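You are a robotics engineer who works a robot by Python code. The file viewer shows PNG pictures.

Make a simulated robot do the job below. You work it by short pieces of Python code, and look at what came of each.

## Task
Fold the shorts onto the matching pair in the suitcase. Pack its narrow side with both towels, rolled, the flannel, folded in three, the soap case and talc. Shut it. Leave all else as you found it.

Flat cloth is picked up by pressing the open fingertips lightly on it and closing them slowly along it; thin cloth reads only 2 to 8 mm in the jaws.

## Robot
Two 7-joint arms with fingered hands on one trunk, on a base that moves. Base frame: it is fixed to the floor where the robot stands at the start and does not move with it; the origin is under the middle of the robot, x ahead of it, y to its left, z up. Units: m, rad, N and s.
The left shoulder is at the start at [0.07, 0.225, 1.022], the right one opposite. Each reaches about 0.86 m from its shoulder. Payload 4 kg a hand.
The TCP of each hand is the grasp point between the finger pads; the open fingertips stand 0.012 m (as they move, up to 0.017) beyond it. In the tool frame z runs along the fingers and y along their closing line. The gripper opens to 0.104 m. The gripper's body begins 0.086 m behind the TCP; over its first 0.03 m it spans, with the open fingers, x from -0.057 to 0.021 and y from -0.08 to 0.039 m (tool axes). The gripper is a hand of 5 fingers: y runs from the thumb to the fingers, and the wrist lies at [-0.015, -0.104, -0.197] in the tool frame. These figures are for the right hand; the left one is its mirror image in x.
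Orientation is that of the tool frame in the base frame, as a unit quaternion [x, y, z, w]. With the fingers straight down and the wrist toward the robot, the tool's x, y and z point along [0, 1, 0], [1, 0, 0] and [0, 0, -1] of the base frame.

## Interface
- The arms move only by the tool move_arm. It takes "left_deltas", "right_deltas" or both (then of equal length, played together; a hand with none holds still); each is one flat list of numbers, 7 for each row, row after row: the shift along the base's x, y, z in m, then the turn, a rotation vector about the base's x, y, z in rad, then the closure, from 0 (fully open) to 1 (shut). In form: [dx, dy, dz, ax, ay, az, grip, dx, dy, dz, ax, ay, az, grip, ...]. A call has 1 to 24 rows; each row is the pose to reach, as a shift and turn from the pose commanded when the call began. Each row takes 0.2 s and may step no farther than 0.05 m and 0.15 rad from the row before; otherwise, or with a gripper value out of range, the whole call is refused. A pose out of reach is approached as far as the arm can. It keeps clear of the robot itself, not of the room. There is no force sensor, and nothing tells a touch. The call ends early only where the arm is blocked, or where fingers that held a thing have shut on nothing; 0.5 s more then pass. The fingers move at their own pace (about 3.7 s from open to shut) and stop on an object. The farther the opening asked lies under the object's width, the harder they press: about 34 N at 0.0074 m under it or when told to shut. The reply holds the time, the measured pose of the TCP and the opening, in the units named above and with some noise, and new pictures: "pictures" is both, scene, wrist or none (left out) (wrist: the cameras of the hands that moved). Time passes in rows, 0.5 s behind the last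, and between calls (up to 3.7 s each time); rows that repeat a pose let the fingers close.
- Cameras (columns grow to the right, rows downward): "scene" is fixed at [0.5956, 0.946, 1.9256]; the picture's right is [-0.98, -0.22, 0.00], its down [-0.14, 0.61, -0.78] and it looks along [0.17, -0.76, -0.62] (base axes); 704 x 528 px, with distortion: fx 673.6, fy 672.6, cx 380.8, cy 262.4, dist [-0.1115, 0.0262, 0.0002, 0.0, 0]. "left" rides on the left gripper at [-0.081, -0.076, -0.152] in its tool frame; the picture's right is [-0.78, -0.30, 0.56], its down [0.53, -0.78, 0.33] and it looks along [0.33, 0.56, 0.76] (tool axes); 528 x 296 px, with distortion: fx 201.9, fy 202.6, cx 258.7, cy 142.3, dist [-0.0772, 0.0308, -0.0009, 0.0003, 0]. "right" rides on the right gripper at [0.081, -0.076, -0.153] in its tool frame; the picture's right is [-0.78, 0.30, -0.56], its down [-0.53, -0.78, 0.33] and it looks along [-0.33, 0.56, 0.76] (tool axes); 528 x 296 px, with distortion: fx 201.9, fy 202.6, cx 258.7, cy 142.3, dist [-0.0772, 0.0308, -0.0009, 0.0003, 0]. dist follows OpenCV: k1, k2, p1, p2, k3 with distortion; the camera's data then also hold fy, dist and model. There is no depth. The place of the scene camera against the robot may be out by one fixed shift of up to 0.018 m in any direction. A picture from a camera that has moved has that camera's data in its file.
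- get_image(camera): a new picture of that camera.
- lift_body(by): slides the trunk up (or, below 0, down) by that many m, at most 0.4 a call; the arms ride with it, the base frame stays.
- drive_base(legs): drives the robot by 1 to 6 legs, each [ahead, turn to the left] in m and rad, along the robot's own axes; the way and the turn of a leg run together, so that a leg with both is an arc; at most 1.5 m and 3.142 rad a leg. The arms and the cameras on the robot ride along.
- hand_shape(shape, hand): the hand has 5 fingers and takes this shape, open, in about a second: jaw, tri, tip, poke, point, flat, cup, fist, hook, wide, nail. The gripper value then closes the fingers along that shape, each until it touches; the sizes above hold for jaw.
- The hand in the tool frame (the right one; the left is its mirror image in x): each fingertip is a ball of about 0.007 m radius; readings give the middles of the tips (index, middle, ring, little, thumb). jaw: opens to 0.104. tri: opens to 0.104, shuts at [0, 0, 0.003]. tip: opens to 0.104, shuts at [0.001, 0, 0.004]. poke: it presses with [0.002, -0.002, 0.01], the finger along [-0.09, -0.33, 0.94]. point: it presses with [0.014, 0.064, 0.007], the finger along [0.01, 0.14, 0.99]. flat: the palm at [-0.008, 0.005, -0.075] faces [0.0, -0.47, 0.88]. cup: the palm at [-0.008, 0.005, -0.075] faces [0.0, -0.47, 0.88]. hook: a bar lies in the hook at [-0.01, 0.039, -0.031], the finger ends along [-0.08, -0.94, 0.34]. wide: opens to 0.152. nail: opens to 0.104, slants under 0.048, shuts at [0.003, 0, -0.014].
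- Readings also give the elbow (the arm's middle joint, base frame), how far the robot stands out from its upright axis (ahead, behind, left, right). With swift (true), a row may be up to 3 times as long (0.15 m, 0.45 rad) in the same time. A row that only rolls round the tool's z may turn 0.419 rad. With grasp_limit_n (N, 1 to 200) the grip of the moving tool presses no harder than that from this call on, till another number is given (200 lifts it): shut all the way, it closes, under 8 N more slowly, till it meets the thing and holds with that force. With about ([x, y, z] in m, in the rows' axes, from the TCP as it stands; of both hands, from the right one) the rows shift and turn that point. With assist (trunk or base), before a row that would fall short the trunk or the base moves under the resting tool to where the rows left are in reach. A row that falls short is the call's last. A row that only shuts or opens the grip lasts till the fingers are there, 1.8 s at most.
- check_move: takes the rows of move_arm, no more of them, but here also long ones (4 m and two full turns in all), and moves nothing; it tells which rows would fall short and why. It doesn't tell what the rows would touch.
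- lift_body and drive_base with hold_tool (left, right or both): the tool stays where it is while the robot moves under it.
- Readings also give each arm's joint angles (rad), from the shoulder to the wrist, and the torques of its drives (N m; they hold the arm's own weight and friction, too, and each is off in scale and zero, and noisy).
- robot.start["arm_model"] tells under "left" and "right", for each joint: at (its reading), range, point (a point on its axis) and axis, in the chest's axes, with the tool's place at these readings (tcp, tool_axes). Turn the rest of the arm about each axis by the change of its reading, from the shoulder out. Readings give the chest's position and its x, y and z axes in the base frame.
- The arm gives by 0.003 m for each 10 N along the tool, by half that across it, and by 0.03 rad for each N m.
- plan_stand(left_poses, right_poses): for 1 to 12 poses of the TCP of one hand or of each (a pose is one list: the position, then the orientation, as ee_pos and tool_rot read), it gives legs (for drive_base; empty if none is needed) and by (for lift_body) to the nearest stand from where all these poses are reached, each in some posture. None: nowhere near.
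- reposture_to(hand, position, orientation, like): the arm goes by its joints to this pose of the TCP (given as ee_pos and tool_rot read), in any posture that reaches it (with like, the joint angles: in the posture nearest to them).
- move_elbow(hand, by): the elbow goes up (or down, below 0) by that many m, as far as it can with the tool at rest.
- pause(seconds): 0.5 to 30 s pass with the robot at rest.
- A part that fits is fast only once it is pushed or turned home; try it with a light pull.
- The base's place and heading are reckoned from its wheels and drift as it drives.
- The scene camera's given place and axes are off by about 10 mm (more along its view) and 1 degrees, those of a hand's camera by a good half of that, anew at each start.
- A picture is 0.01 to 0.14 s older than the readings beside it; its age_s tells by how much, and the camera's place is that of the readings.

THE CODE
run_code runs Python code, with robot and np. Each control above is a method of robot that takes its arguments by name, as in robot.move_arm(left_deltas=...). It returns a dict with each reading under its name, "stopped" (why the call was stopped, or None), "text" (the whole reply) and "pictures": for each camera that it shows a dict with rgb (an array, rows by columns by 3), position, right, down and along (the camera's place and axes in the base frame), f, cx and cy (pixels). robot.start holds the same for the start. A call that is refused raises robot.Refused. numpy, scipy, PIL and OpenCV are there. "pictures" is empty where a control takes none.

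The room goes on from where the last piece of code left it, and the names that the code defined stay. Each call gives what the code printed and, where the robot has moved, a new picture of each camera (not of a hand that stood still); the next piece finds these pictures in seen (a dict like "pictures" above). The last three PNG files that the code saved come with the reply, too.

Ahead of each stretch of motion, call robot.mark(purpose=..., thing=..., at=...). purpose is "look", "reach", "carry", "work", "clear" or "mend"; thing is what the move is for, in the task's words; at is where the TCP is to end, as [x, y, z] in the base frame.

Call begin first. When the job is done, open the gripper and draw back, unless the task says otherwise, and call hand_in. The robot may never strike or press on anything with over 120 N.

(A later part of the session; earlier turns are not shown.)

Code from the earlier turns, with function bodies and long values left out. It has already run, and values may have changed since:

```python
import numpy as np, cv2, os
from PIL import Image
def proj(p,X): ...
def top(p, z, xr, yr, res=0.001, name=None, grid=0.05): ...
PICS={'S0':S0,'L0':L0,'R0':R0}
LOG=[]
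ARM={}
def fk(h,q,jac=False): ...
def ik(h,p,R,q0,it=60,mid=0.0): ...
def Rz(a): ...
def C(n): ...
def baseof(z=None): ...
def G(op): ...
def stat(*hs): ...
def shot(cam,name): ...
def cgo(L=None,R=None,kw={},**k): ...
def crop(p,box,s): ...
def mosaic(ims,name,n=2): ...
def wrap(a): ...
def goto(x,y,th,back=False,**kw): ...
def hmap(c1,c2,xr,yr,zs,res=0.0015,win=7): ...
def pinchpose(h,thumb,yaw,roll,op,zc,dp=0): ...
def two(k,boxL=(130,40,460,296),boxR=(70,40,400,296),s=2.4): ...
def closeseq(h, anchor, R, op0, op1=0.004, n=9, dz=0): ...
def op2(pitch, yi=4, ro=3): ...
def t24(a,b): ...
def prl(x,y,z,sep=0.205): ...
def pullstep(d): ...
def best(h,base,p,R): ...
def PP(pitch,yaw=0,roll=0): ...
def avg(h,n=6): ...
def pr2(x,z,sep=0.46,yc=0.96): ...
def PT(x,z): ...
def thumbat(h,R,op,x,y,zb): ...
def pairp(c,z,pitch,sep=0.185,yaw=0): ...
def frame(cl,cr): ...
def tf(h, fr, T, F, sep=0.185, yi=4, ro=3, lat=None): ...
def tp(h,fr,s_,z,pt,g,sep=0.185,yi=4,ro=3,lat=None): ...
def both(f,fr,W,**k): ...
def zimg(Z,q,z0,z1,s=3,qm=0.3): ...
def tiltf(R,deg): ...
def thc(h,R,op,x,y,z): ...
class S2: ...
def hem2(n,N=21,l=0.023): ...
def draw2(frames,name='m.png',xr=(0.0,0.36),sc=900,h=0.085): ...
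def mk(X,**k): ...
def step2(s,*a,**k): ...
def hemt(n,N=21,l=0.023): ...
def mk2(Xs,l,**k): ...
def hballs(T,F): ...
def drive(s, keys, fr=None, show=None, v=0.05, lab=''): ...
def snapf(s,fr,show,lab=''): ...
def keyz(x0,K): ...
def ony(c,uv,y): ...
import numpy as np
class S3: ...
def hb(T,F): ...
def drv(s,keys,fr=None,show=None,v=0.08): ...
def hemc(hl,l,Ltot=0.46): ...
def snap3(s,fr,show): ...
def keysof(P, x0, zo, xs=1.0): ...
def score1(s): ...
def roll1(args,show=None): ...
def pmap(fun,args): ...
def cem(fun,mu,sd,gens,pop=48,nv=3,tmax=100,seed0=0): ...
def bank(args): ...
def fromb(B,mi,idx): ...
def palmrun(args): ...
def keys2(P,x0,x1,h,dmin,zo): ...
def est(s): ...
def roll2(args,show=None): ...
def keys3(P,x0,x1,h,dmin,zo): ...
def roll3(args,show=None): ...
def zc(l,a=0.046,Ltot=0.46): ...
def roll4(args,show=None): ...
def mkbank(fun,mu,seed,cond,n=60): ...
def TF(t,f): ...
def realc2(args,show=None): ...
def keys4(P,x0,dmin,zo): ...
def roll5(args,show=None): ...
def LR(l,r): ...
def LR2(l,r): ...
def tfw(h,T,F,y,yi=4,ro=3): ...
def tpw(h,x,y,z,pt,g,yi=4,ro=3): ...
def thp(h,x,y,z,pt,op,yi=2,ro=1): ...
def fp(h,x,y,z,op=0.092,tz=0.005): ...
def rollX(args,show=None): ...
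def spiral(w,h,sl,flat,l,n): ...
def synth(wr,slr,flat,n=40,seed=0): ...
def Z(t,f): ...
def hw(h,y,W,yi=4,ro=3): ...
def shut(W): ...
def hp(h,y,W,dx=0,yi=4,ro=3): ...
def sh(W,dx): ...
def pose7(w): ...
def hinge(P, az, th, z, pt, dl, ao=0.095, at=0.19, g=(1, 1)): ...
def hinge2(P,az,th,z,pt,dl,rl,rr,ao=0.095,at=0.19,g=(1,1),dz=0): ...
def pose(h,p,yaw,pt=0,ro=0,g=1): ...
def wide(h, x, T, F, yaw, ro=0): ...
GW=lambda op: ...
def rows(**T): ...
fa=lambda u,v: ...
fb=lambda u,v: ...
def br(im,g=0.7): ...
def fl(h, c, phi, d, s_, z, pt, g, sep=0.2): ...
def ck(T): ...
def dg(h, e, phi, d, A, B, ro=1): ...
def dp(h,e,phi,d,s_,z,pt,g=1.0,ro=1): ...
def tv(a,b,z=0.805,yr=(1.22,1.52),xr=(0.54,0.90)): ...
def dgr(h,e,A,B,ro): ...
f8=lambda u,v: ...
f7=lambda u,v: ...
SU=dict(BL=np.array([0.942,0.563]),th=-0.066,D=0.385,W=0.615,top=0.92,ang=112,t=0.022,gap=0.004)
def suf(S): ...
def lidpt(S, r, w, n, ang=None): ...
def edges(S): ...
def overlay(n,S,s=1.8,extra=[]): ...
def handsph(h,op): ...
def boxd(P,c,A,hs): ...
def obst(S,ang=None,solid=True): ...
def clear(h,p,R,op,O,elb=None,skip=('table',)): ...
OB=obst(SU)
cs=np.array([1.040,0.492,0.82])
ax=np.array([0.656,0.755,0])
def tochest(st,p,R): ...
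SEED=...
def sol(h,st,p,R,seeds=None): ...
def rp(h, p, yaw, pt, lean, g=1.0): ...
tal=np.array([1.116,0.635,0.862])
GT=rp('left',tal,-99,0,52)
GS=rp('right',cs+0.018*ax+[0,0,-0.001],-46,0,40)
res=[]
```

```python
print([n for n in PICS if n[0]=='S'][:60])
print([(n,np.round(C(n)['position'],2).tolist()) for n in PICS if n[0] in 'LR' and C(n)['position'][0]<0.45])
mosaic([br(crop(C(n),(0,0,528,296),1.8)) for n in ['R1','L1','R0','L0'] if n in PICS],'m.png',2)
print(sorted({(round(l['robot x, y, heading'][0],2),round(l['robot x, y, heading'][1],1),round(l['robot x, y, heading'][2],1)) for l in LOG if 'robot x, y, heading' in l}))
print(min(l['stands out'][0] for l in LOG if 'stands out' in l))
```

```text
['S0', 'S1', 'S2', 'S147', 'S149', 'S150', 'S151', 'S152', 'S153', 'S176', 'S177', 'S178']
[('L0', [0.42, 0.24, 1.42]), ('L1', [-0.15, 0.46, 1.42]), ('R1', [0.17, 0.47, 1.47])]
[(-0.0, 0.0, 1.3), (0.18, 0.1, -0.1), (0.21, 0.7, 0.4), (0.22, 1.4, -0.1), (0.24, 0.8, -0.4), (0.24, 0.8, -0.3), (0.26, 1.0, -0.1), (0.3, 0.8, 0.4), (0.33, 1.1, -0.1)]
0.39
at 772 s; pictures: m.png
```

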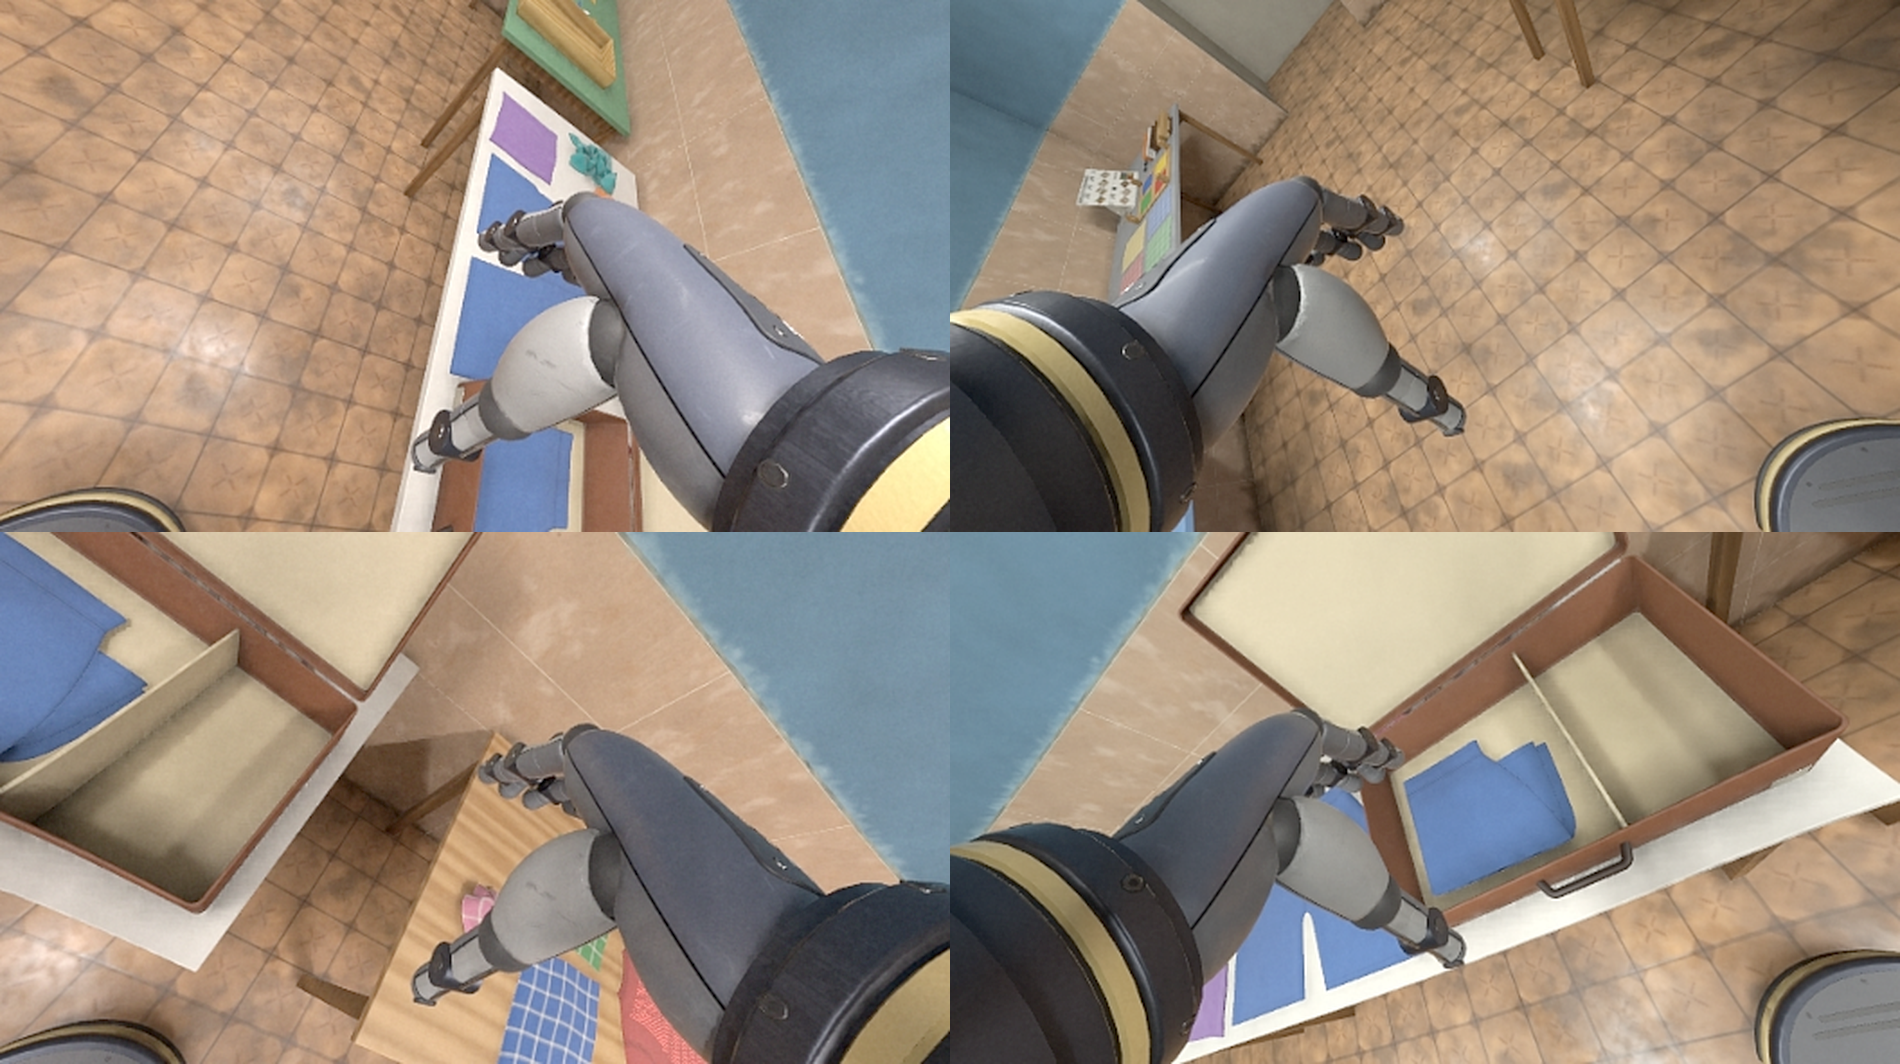

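```python
s=shot('scene','S183');st=baseof()
im=br(crop(s,(520,60,704,528),2.6),0.6).copy()
for ah,col in [(0.0,(0,255,0)),(0.1,(255,255,0)),(0.15,(255,0,0))]:
    for z in np.arange(0.6,1.45,0.1):
        P=np.array([st[0]+ah*np.cos(st[2]),st[1]+ah*np.sin(st[2]),z])+[0.008,0,0.044];q=(proj(s,P)[0]-[520,60])*2.6
        cv2.circle(im,(int(q[0]),int(q[1])),3,col,-1)
        if ah==0.15:cv2.putText(im,f'{z:.1f}',(int(q[0])-40,int(q[1])),0,0.5,col,1)
Image.fromarray(im).save('s.png')
res=[]
for x in (0.33,0.36,0.39):
  for y in (0.65,0.72,0.8,0.88):
    for th in (-10,0,10,20,30):
      for z in (1.05,1.15):
        st=(x,y,np.radians(th),z);a=sol('left',st,GT[0],GT[1]);b=sol('right',st,GS[0],GS[1])
        res.append((x,y,th,z,None if a is None else float(round(a[0],2)),None if b is None else float(round(b[0],2))))
print([r for r in res if r[4] is not None and r[5] is not None]);print([r for r in res if r[5] is not None])
```

```text
[(0.36, 0.65, 10, 1.05, 0.37, 0.23), (0.36, 0.72, 10, 1.05, 0.15, 0.26), (0.36, 0.8, 0, 1.05, 0.27, 0.09), (0.39, 0.65, 10, 1.05, 0.49, 0.16), (0.39, 0.65, 10, 1.15, 0.43, 0.29), (0.39, 0.65, 20, 1.05, 0.14, 0.14), (0.39, 0.72, 0, 1.05, 0.61, 0.26), (0.39, 0.72, 10, 1.05, 0.3, 0.2), (0.39, 0.72, 10, 1.15, 0.23, 0.33), (0.39, 0.8, 0, 1.05, 0.38, 0.32), (0.39, 0.8, 0, 1.15, 0.32, 0.39), (0.39, 0.88, 0, 1.05, 0.05, 0.39)]
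[(0.33, 0.65, 20, 1.05, None, 0.28), (0.33, 0.65, 30, 1.05, None, 0.28), (0.33, 0.65, 30, 1.15, None, 0.37), (0.33, 0.72, 20, 1.05, None, 0.32), (0.33, 0.72, 20, 1.15, None, 0.39), (0.33, 0.72, 30, 1.05, None, 0.31), (0.33, 0.72, 30, 1.15, None, 0.44), (0.33, 0.8, 10, 1.05, None, 0.39), (0.33, 0.8, 20, 1.05, None, 0.35), (0.33, 0.8, 20, 1.15, None, 0.47), (0.33, 0.8, 30, 1.05, None, 0.32), (0.33, 0.8, 30, 1.15, None, 0.5), (0.33, 0.88, 10, 1.05, None, 0.46), (0.33, 0.88, 20, 1.05, None, 0.39), (0.33, 0.88, 20, 1.15, None, 0.58), (0.33, 0.88, 30, 1.05, None, 0.35), (0.33, 0.88, 30, 1.15, None, 0.54), (0.36, 0.65, 10, 1.05, 0.37, 0.23), (0.36, 0.65, 20, 1.05, None, 0.19), (0.36, 0.65, 20, 1.15, None, 0.3), (0.36, 0.65, 30, 1.05, None, 0.27), (0.36, 0.65, 30, 1.15, None, 0.28), (0.36, 0.72, 10, 1.05, 0.15, 0.26), (0.36, 0.72, 10, 1.15, None, 0.34), (0.36, 0.72, 20, 1.05, None, 0.28), (0.36, 0.72, 20, 1.15, None, 0.35), (0.36, 0.72, 30, 1.05, None, 0.28), (0.36, 0.72, 30, 1.15, None, 0.36), (0.36, 0.8, 0, 1.05, 0.27, 0.09), (0.36, 0.8, 10, 1.05, None, 0.32), (0.36, 0.8, 10, 1.15, None, 0.38), (0.36, 0.8, 20, 1.05, None, 0.32), (0.36, 0.8, 20, 1.15, None, 0.4), (0.36, 0.8, 30, 1.05, None, 0.28), (0.36, 0.8, 30, 1.15, None, 0.48), (0.36, 0.88, 0, 1.05, None, 0.35), (0.36, 0.88, 10, 1.05, None, 0.39), (0.36, 0.88, 10, 1.15, None, 0.45), (0.36, 0.88, 20, 1.05, None, 0.35), (0.36, 0.88, 20, 1.15, None, 0.53), (0.36, 0.88, 30, 1.05, None, 0.29), (0.36, 0.88, 30, 1.15, None, 0.5), (0.39, 0.65, 10, 1.05, 0.49, 0.16), (0.39, 0.65, 10, 1.15, 0.43, 0.29), (0.39, 0.65, 20, 1.05, 0.14, 0.14), (0.39, 0.65, 20, 1.15, None, 0.25), (0.39, 0.65, 30, 1.05, None, 0.23), (0.39, 0.65, 30, 1.15, None, 0.24), (0.39, 0.72, 0, 1.05, 0.61, 0.26), (0.39, 0.72, 10, 1.05, 0.3, 0.2), (0.39, 0.72, 10, 1.15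, 0.23, 0.33), (0.39, 0.72, 20, 1.05, None, 0.23), (0.39, 0.72, 20, 1.15, None, 0.3), (0.39, 0.72, 30, 1.05, None, 0.26), (0.39, 0.72, 30, 1.15, None, 0.3), (0.39, 0.8, 0, 1.05, 0.38, 0.32), (0.39, 0.8, 0, 1.15, 0.32, 0.39), (0.39, 0.8, 10, 1.05, None, 0.27), (0.39, 0.8, 10, 1.15, None, 0.37), (0.39, 0.8, 20, 1.05, None, 0.28), (0.39, 0.8, 20, 1.15, None, 0.36), (0.39, 0.8, 30, 1.05, None, 0.25), (0.39, 0.8, 30, 1.15, None, 0.46), (0.39, 0.88, 0, 1.05, 0.05, 0.39), (0.39, 0.88, 0, 1.15, None, 0.46), (0.39, 0.88, 10, 1.05, None, 0.35), (0.39, 0.88, 10, 1.15, None, 0.39), (0.39, 0.88, 20, 1.05, None, 0.29), (0.39, 0.88, 20, 1.15, None, 0.5), (0.39, 0.88, 30, 1.05, None, 0.25), (0.39, 0.88, 30, 1.15, None, 0.47)]
at 772 s; pictures: s.png
```

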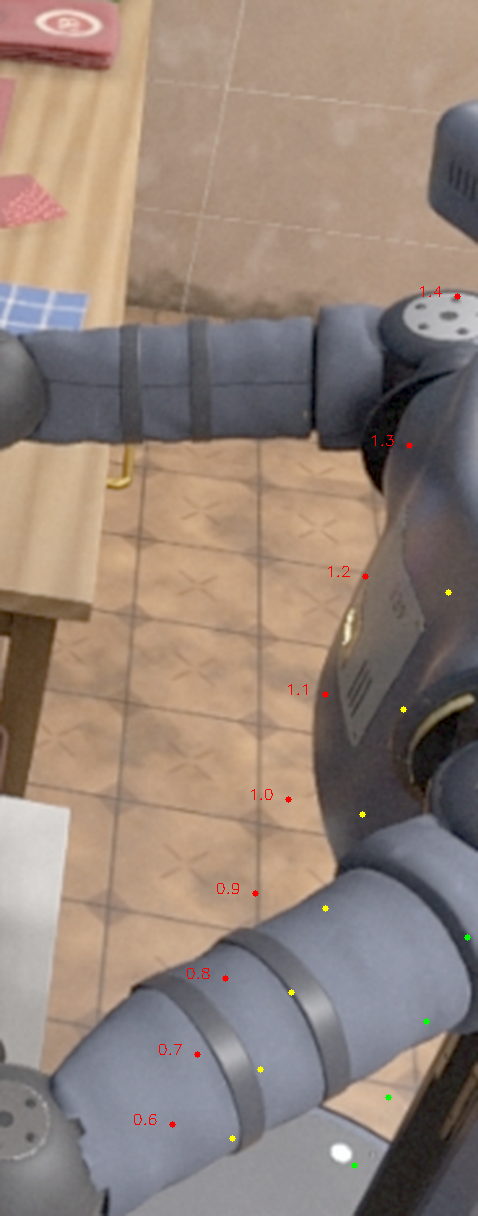

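```python
def swivel(h,st,p,R,q0):
    # postures along the elbow's circle from q0
    pc,Rc=tochest(st,p,R);out=[];rg=ARM[h]['rg']
    for sg in (1,-1):
        q=np.array(q0);prev=None
        for k in range(25):
            J=fk(h,q,True)[3];n=np.linalg.svd(J)[2][-1]
            if prev is None:n=n*sg*np.sign(n[2])
            elif n@prev<0:n=-n
            prev=n;q,e=ik(h,pc,Rc,q+0.1*n)
            if e>1e-3 or np.minimum(q-rg[:,0],rg[:,1]-q).min()<0.04:break
            out.append((q.copy(),Rz(st[2])@fk(h,q)[2][3]+[st[0],st[1],st[3]]))
    return out
GT=rp('left',(1.104,0.637,0.852),-99,0,62);GS=rp('right',cs+0.018*ax+[0,0,-0.001],-46,0,42)
print(clear('left',GT[0],GT[1],0.06,OB,skip=()))
for st in [(0.40,0.84,0,1.17),(0.42,0.84,0,1.17),(0.42,0.9,0,1.17),(0.40,0.9,0,1.17),(0.42,0.9,0.1,1.17),(0.42,0.9,-0.1,1.17),(0.42,0.96,0,1.17),(0.44,0.9,0,1.2)]:
    a=sol('left',st,GT[0],GT[1]);b=sol('right',st,GS[0],GS[1]);t=f'{st} L {None if a is None else (round(a[0],2),a[1].round(1))} '
    if b is not None:
        sw=swivel('right',st,GS[0],GS[1],b[1]);cl=[clear('right',GS[0],GS[1],0.075,OB,e)['lid'] for q,e in sw]
        t+=f'R {round(b[0],2)} {b[1].round(1)} el {b[2].round(2)} lid {min(cl):.3f}..{max(cl):.3f}'
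    print(t)
PT=rp('left',(0.583,0.02,0.856),-96,10,-28);PS=rp('right',(0.856,0.019,0.875),-94,0,-48);PS2=rp('right',(0.83,0.02,0.872),-4,0,42)
OI=obst(dict(SU,BL=np.array([0.93,0.558])),solid=False)
print(clear('left',PT[0],PT[1],0.04,OI),clear('right',PS[0],PS[1],0.07,OI),clear('right',PS2[0],PS2[1],0.07,OI))
for st in [(0.2,0.1,-0.07,1.2),(0.2,0.2,-0.07,1.2),(0.22,0.28,-0.07,1.2),(0.25,0.28,-0.07,1.2),(0.22,0.28,-0.3,1.2),(0.22,0.2,-0.3,1.2),(0.25,0.35,-0.2,1.2)]:
    o=[sol(h,st,P[0],P[1]) for h,P in (('left',PT),('right',PS),('right',PS2))];print(st,[None if x is None else (float(round(x[0],2)),x[1].round(1).tolist()) for x in o])
```

```text
{'case': 0.07649644301792916, 'lid': 0.06264024548764294, 'wall': 0.13649345002372168, 'table': 0.02438047209522756}
(0.4, 0.84, 0, 1.17) L (np.float64(0.26), array([ 1.2, -0.1, -1.7,  0.8,  0.6, -0.1, -0.5])) R 0.42 [ 1.3  0.2 -1.9  0.5  0.9 -1.6  1.1] el [0.79 0.58 1.08] lid 0.026..0.049
(0.42, 0.84, 0, 1.17) L (np.float64(0.31), array([ 1.1, -0.1, -1.6,  0.9,  0.4, -0.2, -0.4])) R 0.36 [ 1.5  0.2 -2.2  0.8  1.2 -1.6  1.2] el [0.81 0.56 1.12] lid 0.010..0.030
(0.42, 0.9, 0, 1.17) L (np.float64(0.07), array([ 1.2, -0.3, -1.7,  0.6,  0.5, -0.1, -0.4])) R 0.41 [ 1.3  0.4 -1.8  0.8  0.8 -1.6  1.1] el [0.79 0.57 1.09] lid 0.022..0.049
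(0.4, 0.9, 0, 1.17) L None R 0.48 [ 1.3  0.3 -1.8  0.5  0.8 -1.5  1. ] el [0.78 0.61 1.09] lid 0.037..0.049
(0.42, 0.9, 0.1, 1.17) L None R 0.36 [ 1.4  0.6 -1.8  0.9  0.8 -1.6  1.2] el [0.81 0.55 1.1 ] lid 0.011..0.049
(0.42, 0.9, -0.1, 1.17) L (np.float64(0.27), array([ 1.2, -0.1, -1.6,  0.8,  0.3, -0.3, -0.2])) R 0.47 [ 1.3  0.1 -1.8  0.5  0.8 -1.5  1. ] el [0.78 0.61 1.08] lid 0.039..0.049
(0.42, 0.96, 0, 1.17) L None R 0.5 [ 1.3  0.5 -1.8  0.7  0.8 -1.5  1. ] el [0.78 0.61 1.09] lid 0.037..0.049
(0.44, 0.9, 0, 1.2) L (np.float64(0.09), array([ 1.1, -0.3, -1.6,  0.6,  0.2, -0.2, -0.3])) R 0.4 [ 1.3  0.4 -1.8  0.8  0.8 -1.6  1.2] el [0.81 0.56 1.11] lid 0.016..0.049
{'back': 0.16391967170909244, 'front': 0.05352580091051095, 'lw': 0.38740869602632844, 'rw': -0.007874571691617347, 'div': 0.06893606102328434, 'lid': 0.17337461592333214, 'wall': 0.4650248478599895} {'back': 0.015964310842805432, 'front': 0.1554986841881849, 'lw': 0.39171708198882027, 'rw': -0.00034345113032625135, 'div': 0.06521789304033229, 'lid': 0.048366316287647426, 'wall': 0.33396431084280537} {'back': -0.008516430345385007, 'front': 0.19326601937331267, 'lw': 0.33287099480718024, 'rw': 0.03407111850992955, 'div': 0.015466762507824281, 'lid': 0.004499892051618562, 'wall': 0.30948356965461493}
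(0.2, 0.1, -0.07, 1.2) [(0.81, [1.0, 0.4, -1.4, 1.5, 2.0, -1.1, -0.7]), (0.23, [0.7, -0.2, -0.8, 1.1, 2.5, 1.7, -0.6]), (0.3, [1.4, -0.1, -1.9, 1.0, 0.7, -1.6, 1.0])]
(0.2, 0.2, -0.07, 1.2) [(0.53, [1.1, 0.1, -1.5, 1.3, 2.0, -1.0, -0.7]), (0.27, [0.5, -0.1, -0.5, 1.4, -0.8, -1.5, 2.2]), (0.43, [1.4, 0.2, -1.8, 1.3, 0.6, -1.6, 1.0])]
(0.22, 0.28, -0.07, 1.2) [(0.3, [1.1, -0.1, -1.5, 1.1, 2.0, -1.0, -0.6]), (0.45, [0.4, 0.1, -0.4, 1.5, -0.7, -1.5, 2.2]), (0.45, [1.4, 0.4, -1.8, 1.5, 0.5, -1.6, 1.0])]
(0.25, 0.28, -0.07, 1.2) [(0.33, [1.1, -0.1, -1.5, 1.2, 1.9, -0.9, -0.5]), (0.47, [0.4, 0.1, -0.4, 1.7, -0.7, -1.5, 2.2]), (0.38, [0.4, -0.0, -0.4, 1.6, -0.7, -1.5, -0.0])]
(0.22, 0.28, -0.3, 1.2) [(0.63, [1.1, 0.2, -1.5, 1.4, 1.9, -0.8, -0.5]), (0.25, [0.6, -0.2, -0.6, 1.3, -0.7, -1.4, 2.2]), (0.49, [1.4, 0.1, -1.8, 1.2, 0.5, -1.4, 0.9])]
(0.22, 0.2, -0.3, 1.2) [(0.87, [1.1, 0.5, -1.5, 1.6, 2.0, -0.8, -0.5]), (0.2, [1.0, -0.0, -1.4, 1.2, 0.0, -1.7, 2.8]), (0.28, [1.4, -0.1, -1.8, 1.1, 0.6, -1.5, 0.9])]
(0.25, 0.35, -0.2, 1.2) [(0.28, [1.2, -0.1, -1.6, 1.1, 2.1, -0.8, -0.6]), (0.51, [0.4, 0.1, -0.4, 1.6, -0.6, -1.4, 2.1]), (0.53, [1.4, 0.5, -1.8, 1.5, 0.5, -1.5, 0.9])]
at 772 s; pictures: none, as the robot has not moved
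```

```python
p=C('L172');ims=[]
for z in (0.2,0.26):
    im=br(top(p,z,(-0.12,0.56),(1.1,1.78),0.001,None,0.1),0.6).copy();cv2.circle(im,(int((1.78-1.44)*1000),int((0.56-0.221)*1000)),270,(0,255,0),1);cv2.circle(im,(int((1.78-1.44)*1000),int((0.56-0.221)*1000)),3,(0,255,0),-1);ims.append(im)
mosaic(ims,'m.png')
for st in [(0.40,0.86,-0.1,1.2),(0.42,0.87,-0.1,1.2),(0.38,0.84,-0.1,1.2),(0.40,0.84,-0.05,1.2),(0.39,0.84,-0.05,1.15)]:
    GS=rp('right',cs+0.018*ax+[0,0,-0.001],-48,0,44)
    a=sol('left',st,GT[0],GT[1]);b=sol('right',st,GS[0],GS[1]);print(st,None if a is None else a[0].round(2),None if b is None else (b[0].round(2),b[2].round(2)))
```

```text
(0.4, 0.86, -0.1, 1.2) 0.33 None
(0.42, 0.87, -0.1, 1.2) 0.34 None
(0.38, 0.84, -0.1, 1.2) 0.34 None
(0.4, 0.84, -0.05, 1.2) 0.31 None
(0.39, 0.84, -0.05, 1.15) 0.35 None
at 772 s; pictures: m.png
```

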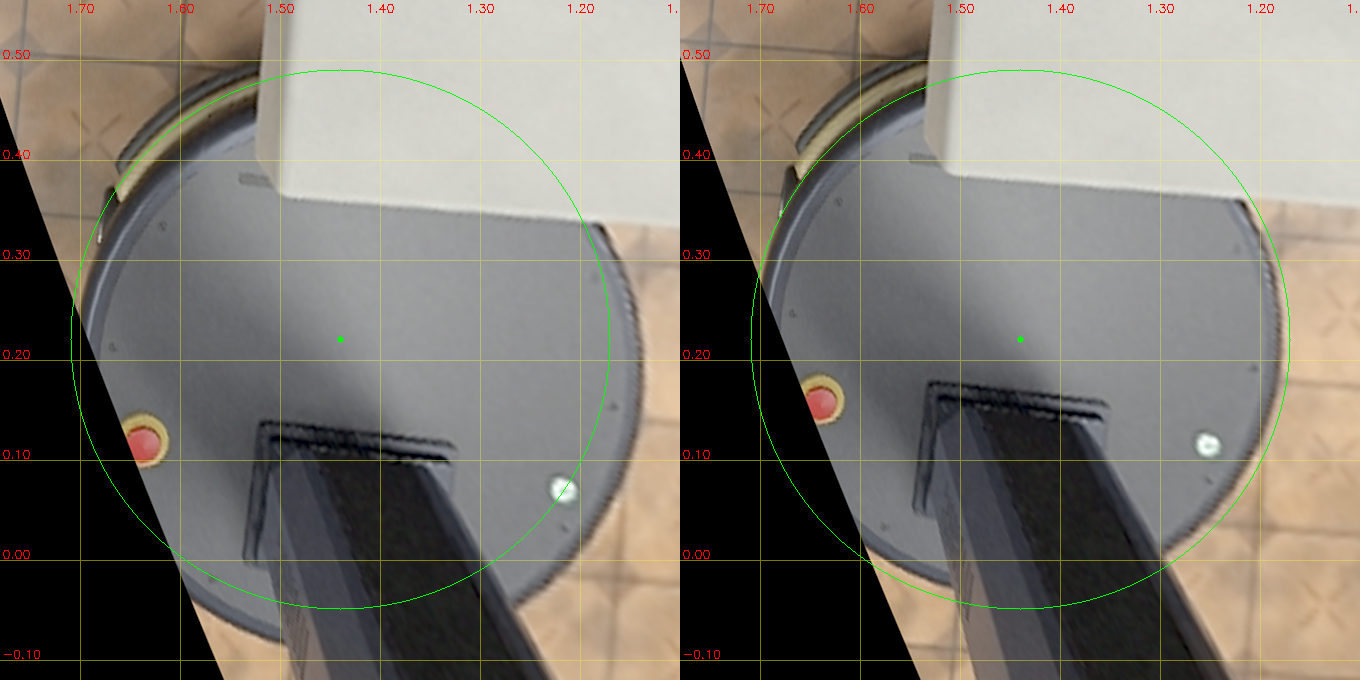

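```python
robot.mark(purpose='reach',thing='talc',at=[1.104,0.637,0.852])
Lw=[pose('left',(0.632,0.105,1.0),-94,0,-3,G(0.07)),rp('left',(0.635,0.105,1.02),-96,0,15,G(0.07)),rp('left',(0.64,0.10,1.03),-98,0,28,G(0.07)),rp('left',(0.64,0.09,1.03),-99,0,38,G(0.07))]
Rw=[pose('right',(0.805,0.07,0.995),85,0,0,G(0.07)),rp('right',(0.765,-0.05,1.04),55,0,4,G(0.075)),rp('right',(0.68,-0.16,1.05),22,0,10,G(0.08)),rp('right',(0.58,-0.22,1.05),-8,0,18,G(0.085))]
ok=cgo(L=Lw,R=Rw,v=0.035);stat()
s=shot('scene','S184');Image.fromarray(crop(s,(300,280,560,528),4)).save('s.png')
a,b=two(184,(0,0,528,296),(0,0,528,296),1.8)
```

```text
left pos [0.6402 0.09   1.0302] err [0.2 0.  0.2] rot [-0.    -0.001  0.005] open 0.0686 q [1.435, 0.867, -1.463, 2.306, 1.025, -0.86, -0.274] tq [13.78, -0.78, 7.4, 1.55, -0.24, 0.67, 0.23] elb [0.508, 0.517, 1.177]
right pos [ 0.5796 -0.2201  1.0505] err [-0.4 -0.1  0.5] rot [-0.    -0.003  0.005] open 0.0858 q [1.644, 1.105, -1.494, 2.45, 0.997, -1.766, 1.208] tq [9.61, -2.06, 4.19, -0.4, -0.89, -0.36, -0.07] elb [0.372, -0.45, 1.22]
t 775.2 chest [0.1769, 0.0779, 1.2059]
at 775 s; pictures: scene, right, left, s.png, m.png
```

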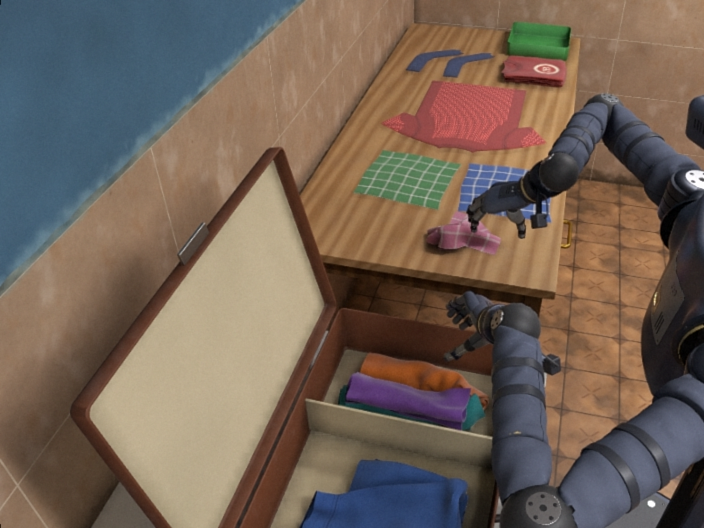

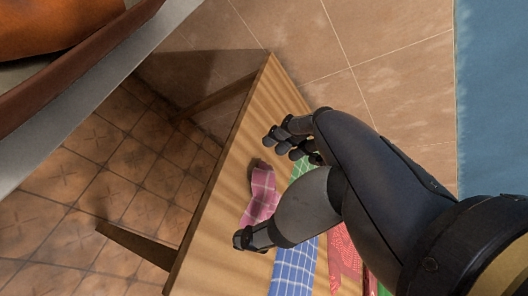

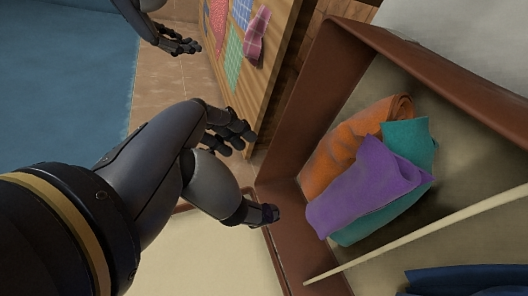

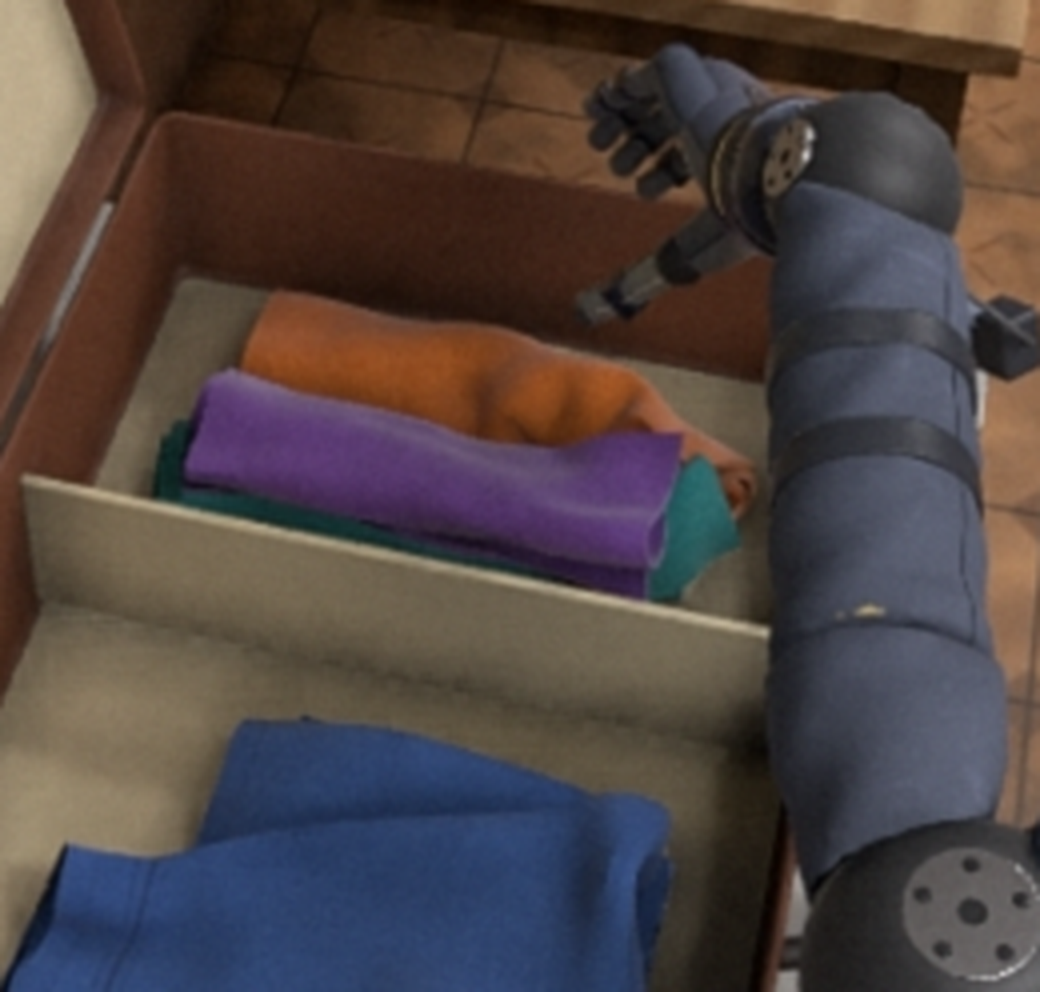

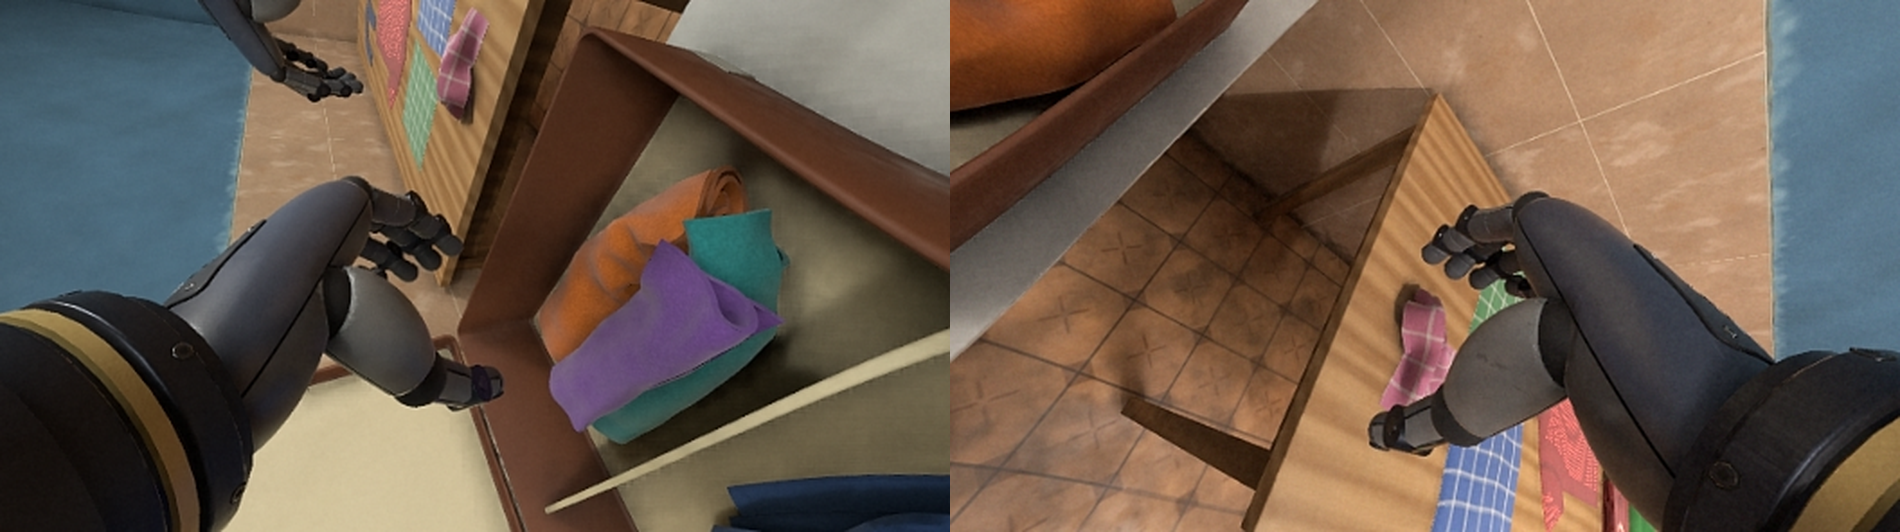

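```python
r=goto(0.37,0.87,-0.05);stat()
a,b=two(185,(0,0,528,296),(0,0,528,296),1.8)
mosaic([br(top(a,0.8005,(0.5,1.3),(0.36,0.96),0.001,None,0.05),0.65),overlay(a,SU),br(top(b,0.8005,(0.5,1.3),(0.36,0.96),0.001,None,0.05),0.65),overlay(b,SU)],'t.png')
```

```text
[[0, 1.4086570553608233], [0.815297503982442, 0], [0, -1.3816780755291298]] None [ 0.392  0.864 -0.062  1.206]
left pos [0.8547 0.8831 1.0298] err [0. 0. 0.] rot [0. 0. 0.] open 0.0686 q [1.433, 0.871, -1.463, 2.304, 1.035, -0.853, -0.291] tq [13.04, -1.17, 7.53, 1.36, -0.16, 0.88, 0.27] elb [0.716, 1.309, 1.177]
right pos [0.7992 0.572  1.05  ] err [0. 0. 0.] rot [0. 0. 0.] open 0.0858 q [1.639, 1.1, -1.491, 2.447, 0.997, -1.775, 1.215] tq [9.06, -2.04, 3.97, -0.2, -1.08, -0.22, -0.03] elb [0.597, 0.34, 1.219]
t 786.4 chest [0.3919, 0.8639, 1.2059]
at 786 s; pictures: scene, right, left, m.png, t.png
```

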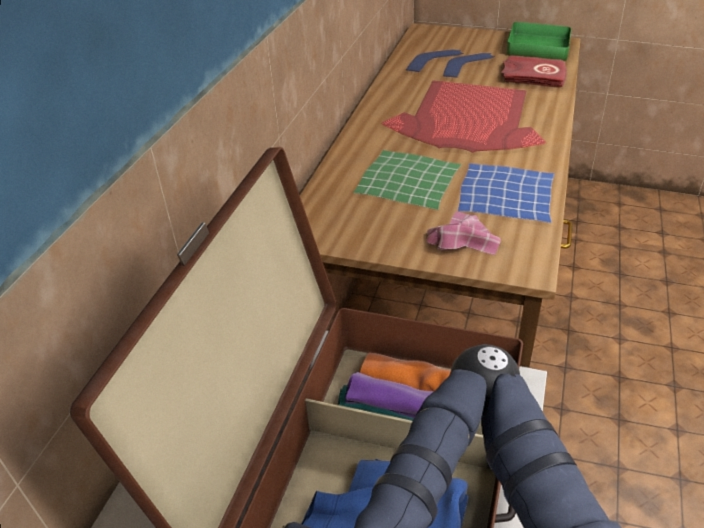

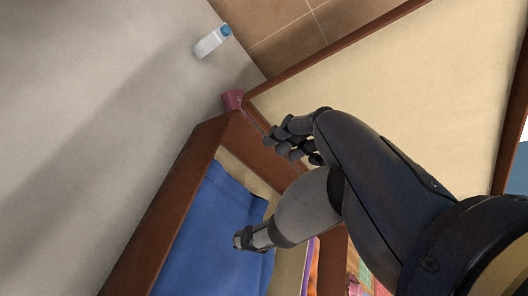

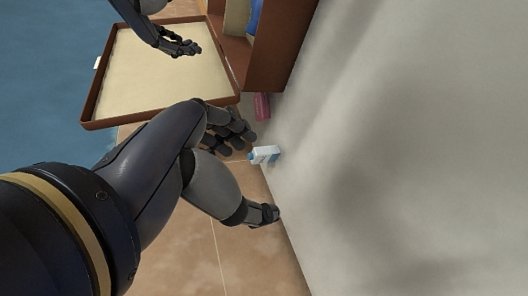

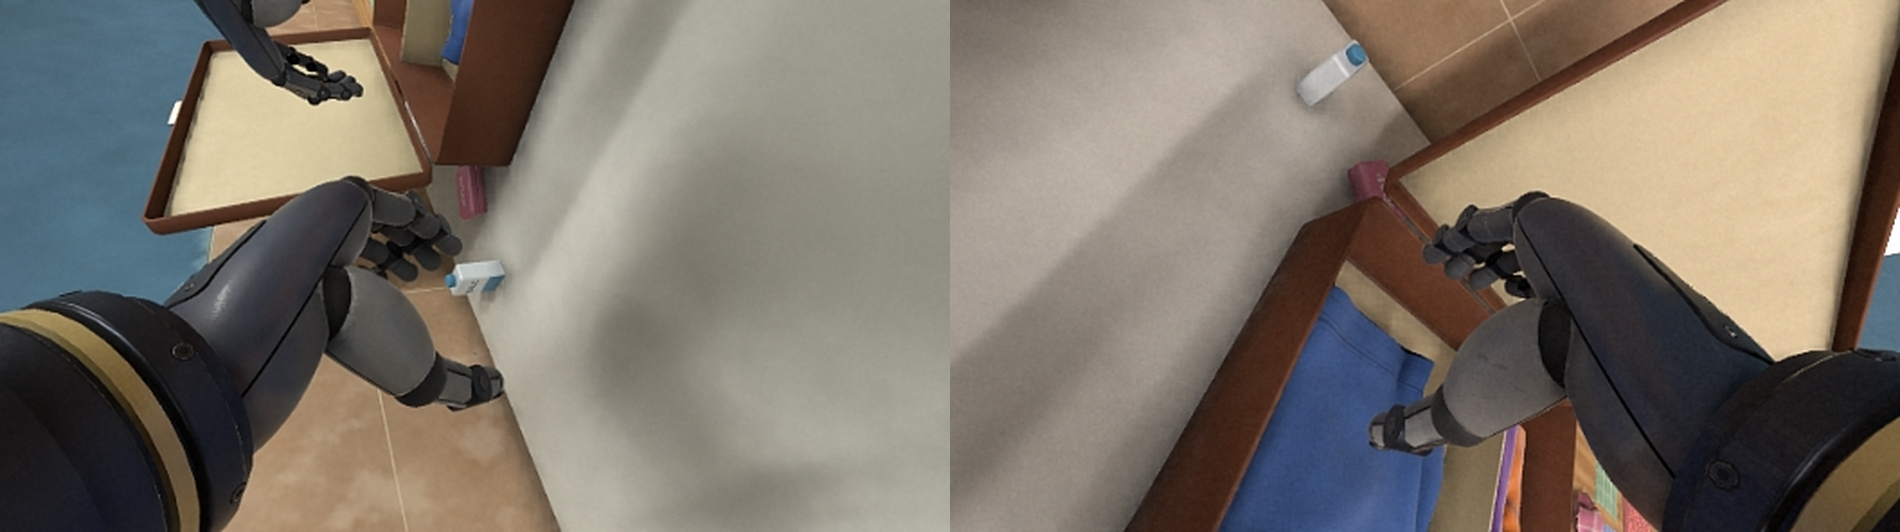

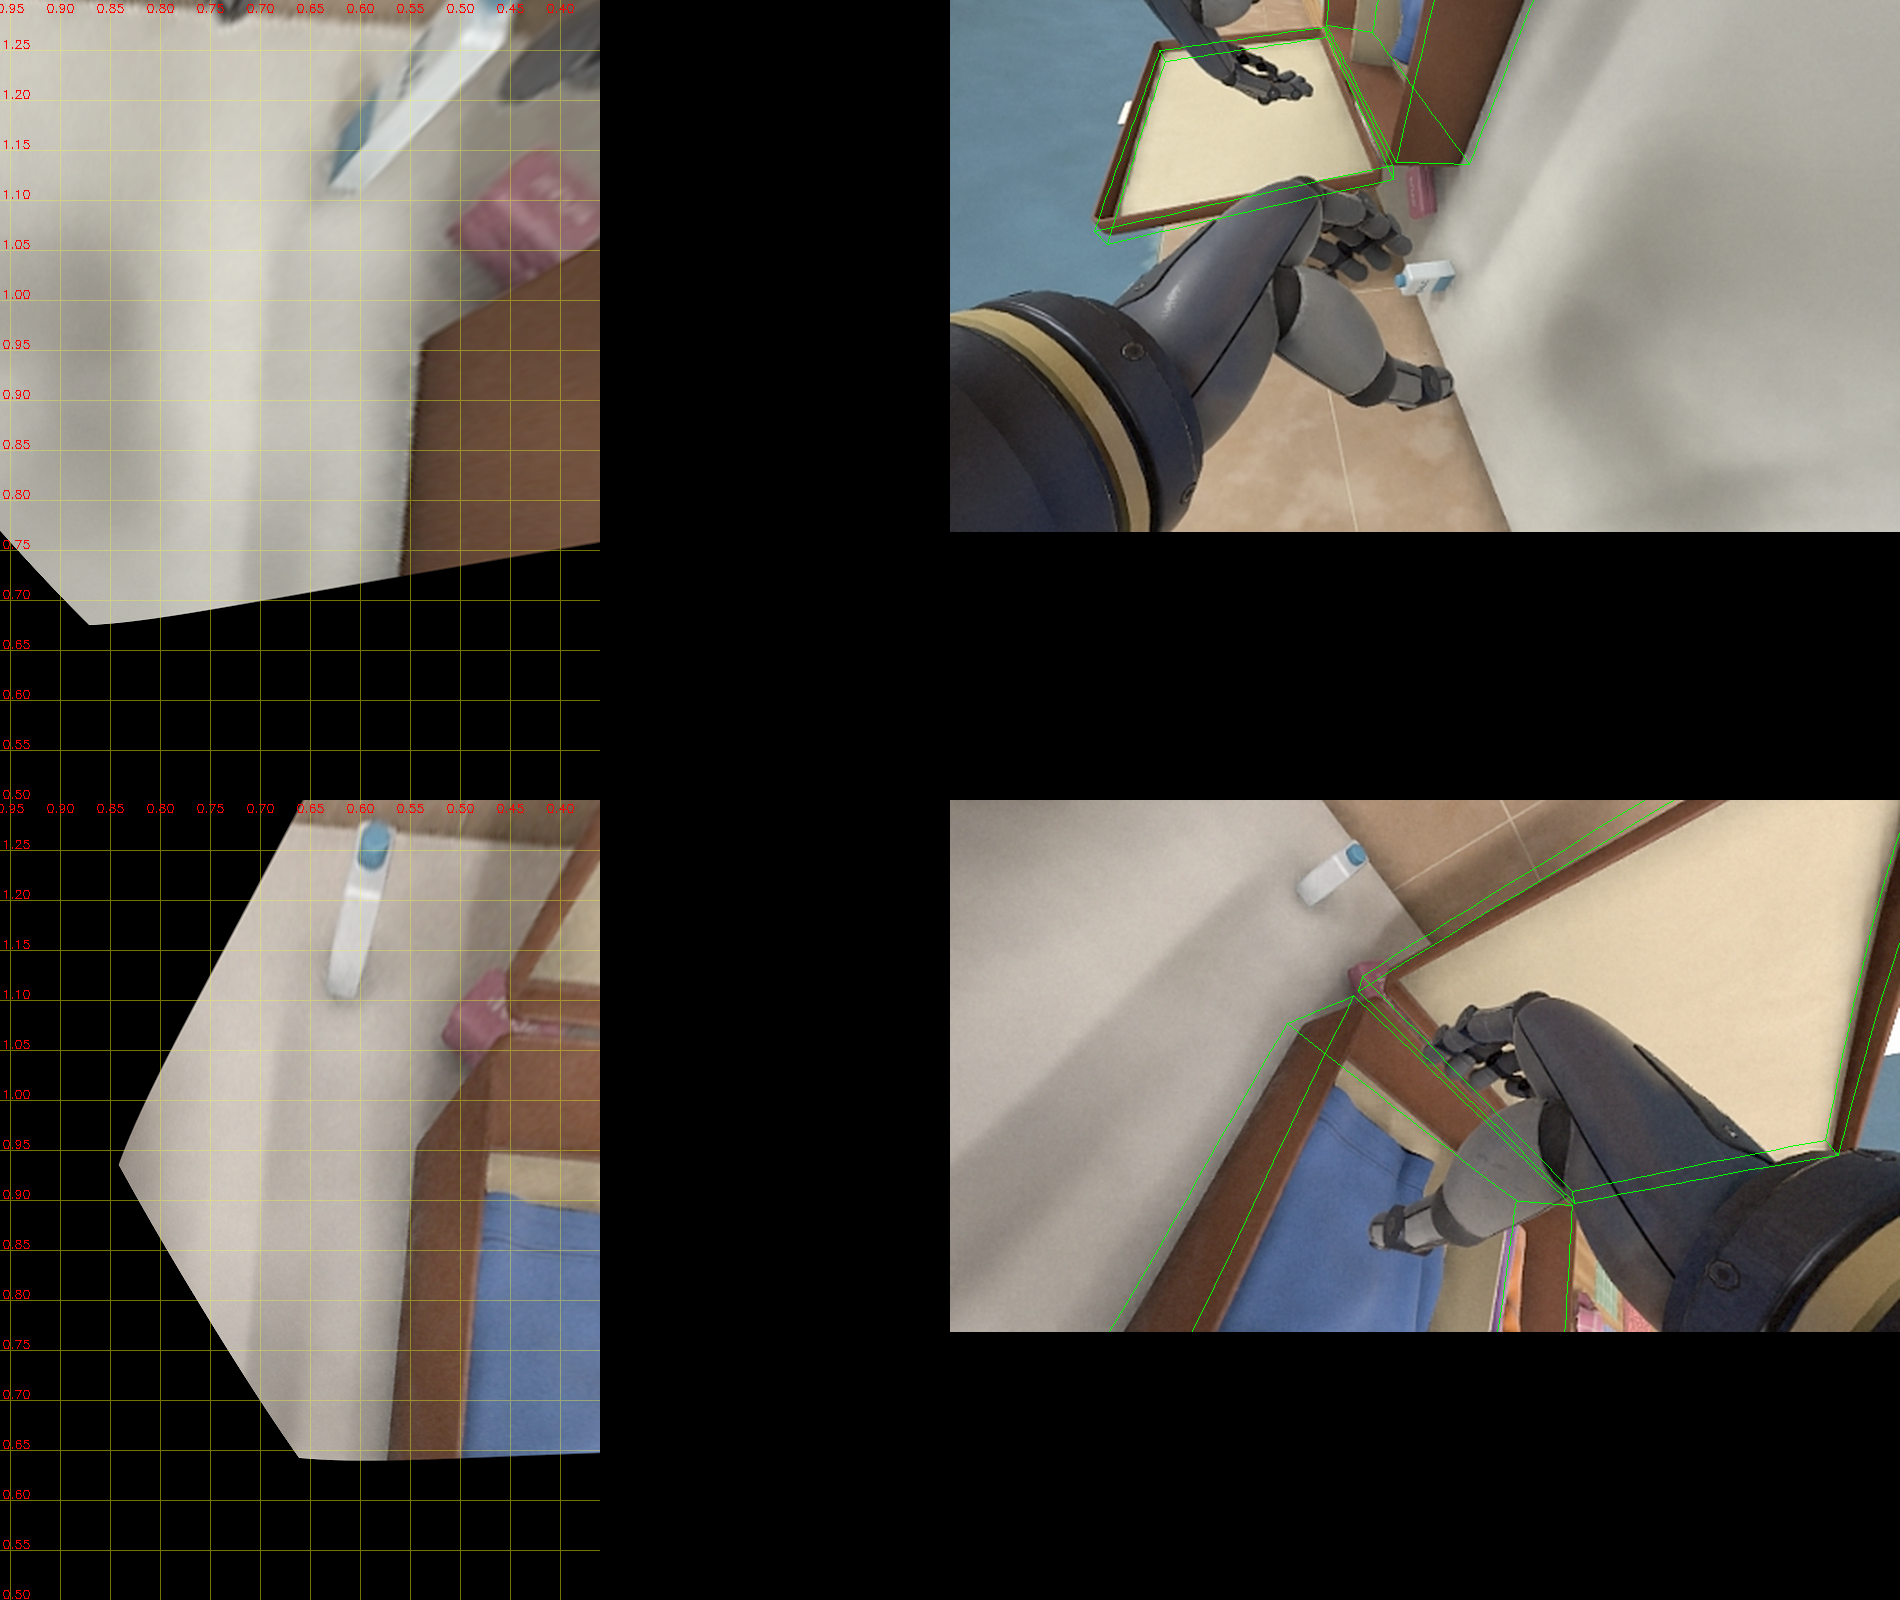

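```python
SU2=dict(SU,BL=np.array([0.955,0.543]),th=-0.093);OB=obst(SU2)
cs=np.array([1.054,0.470,0.82]);ax=np.array([np.cos(np.radians(47.5)),np.sin(np.radians(47.5)),0])
GT=rp('left',(1.119,0.615,0.852),-100.5,0,62)
b0=baseof()
for d in (0.05,0.07,0.085):
  for z in (1.206,1.15):
    st=(b0[0]+d*np.cos(b0[2]),b0[1]+d*np.sin(b0[2]),b0[2],z);t=f'{d} {z} '
    a=sol('left',st,GT[0],GT[1]);t+=f'L {None if a is None else a[0].round(2)}'
    for yaw,ln in [(-46,40),(-48,44)]:
        GS=rp('right',cs+0.018*ax+[0,0,-0.001],yaw,0,ln);b=sol('right',st,GS[0],GS[1])
        if b is None:t+=' R none';continue
        sw=swivel('right',st,GS[0],GS[1],b[1]);cl=[clear('right',GS[0],GS[1],0.075,OB,e)['lid'] for q,e in sw]
        t+=f' R {b[0]:.2f} q4 {b[1][3]:.2f} lid {min(cl):.3f}..{max(cl):.3f}'
    print(t)
mosaic([overlay('L185',SU2),overlay('R185',SU2)],'m.png')
```

```text
0.05 1.206 L 0.24 R 0.48 q4 0.62 lid 0.025..0.047 R 0.31 q4 0.35 lid 0.044..0.056
0.05 1.15 L 0.31 R 0.37 q4 0.81 lid 0.011..0.033 R 0.36 q4 0.65 lid 0.022..0.051
0.07 1.206 L 0.29 R 0.41 q4 0.82 lid 0.011..0.047 R 0.39 q4 0.65 lid 0.022..0.054
0.07 1.15 L 0.35 R 0.37 q4 0.97 lid 0.000..0.024 R 0.35 q4 0.85 lid 0.009..0.031
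0.085 1.206 L 0.32 R 0.36 q4 0.94 lid 0.002..0.047 R 0.34 q4 0.80 lid 0.012..0.050
0.085 1.15 L 0.37 R 0.36 q4 1.08 lid -0.007..0.018 R 0.35 q4 0.96 lid 0.001..0.024
at 786 s; pictures: m.png
```

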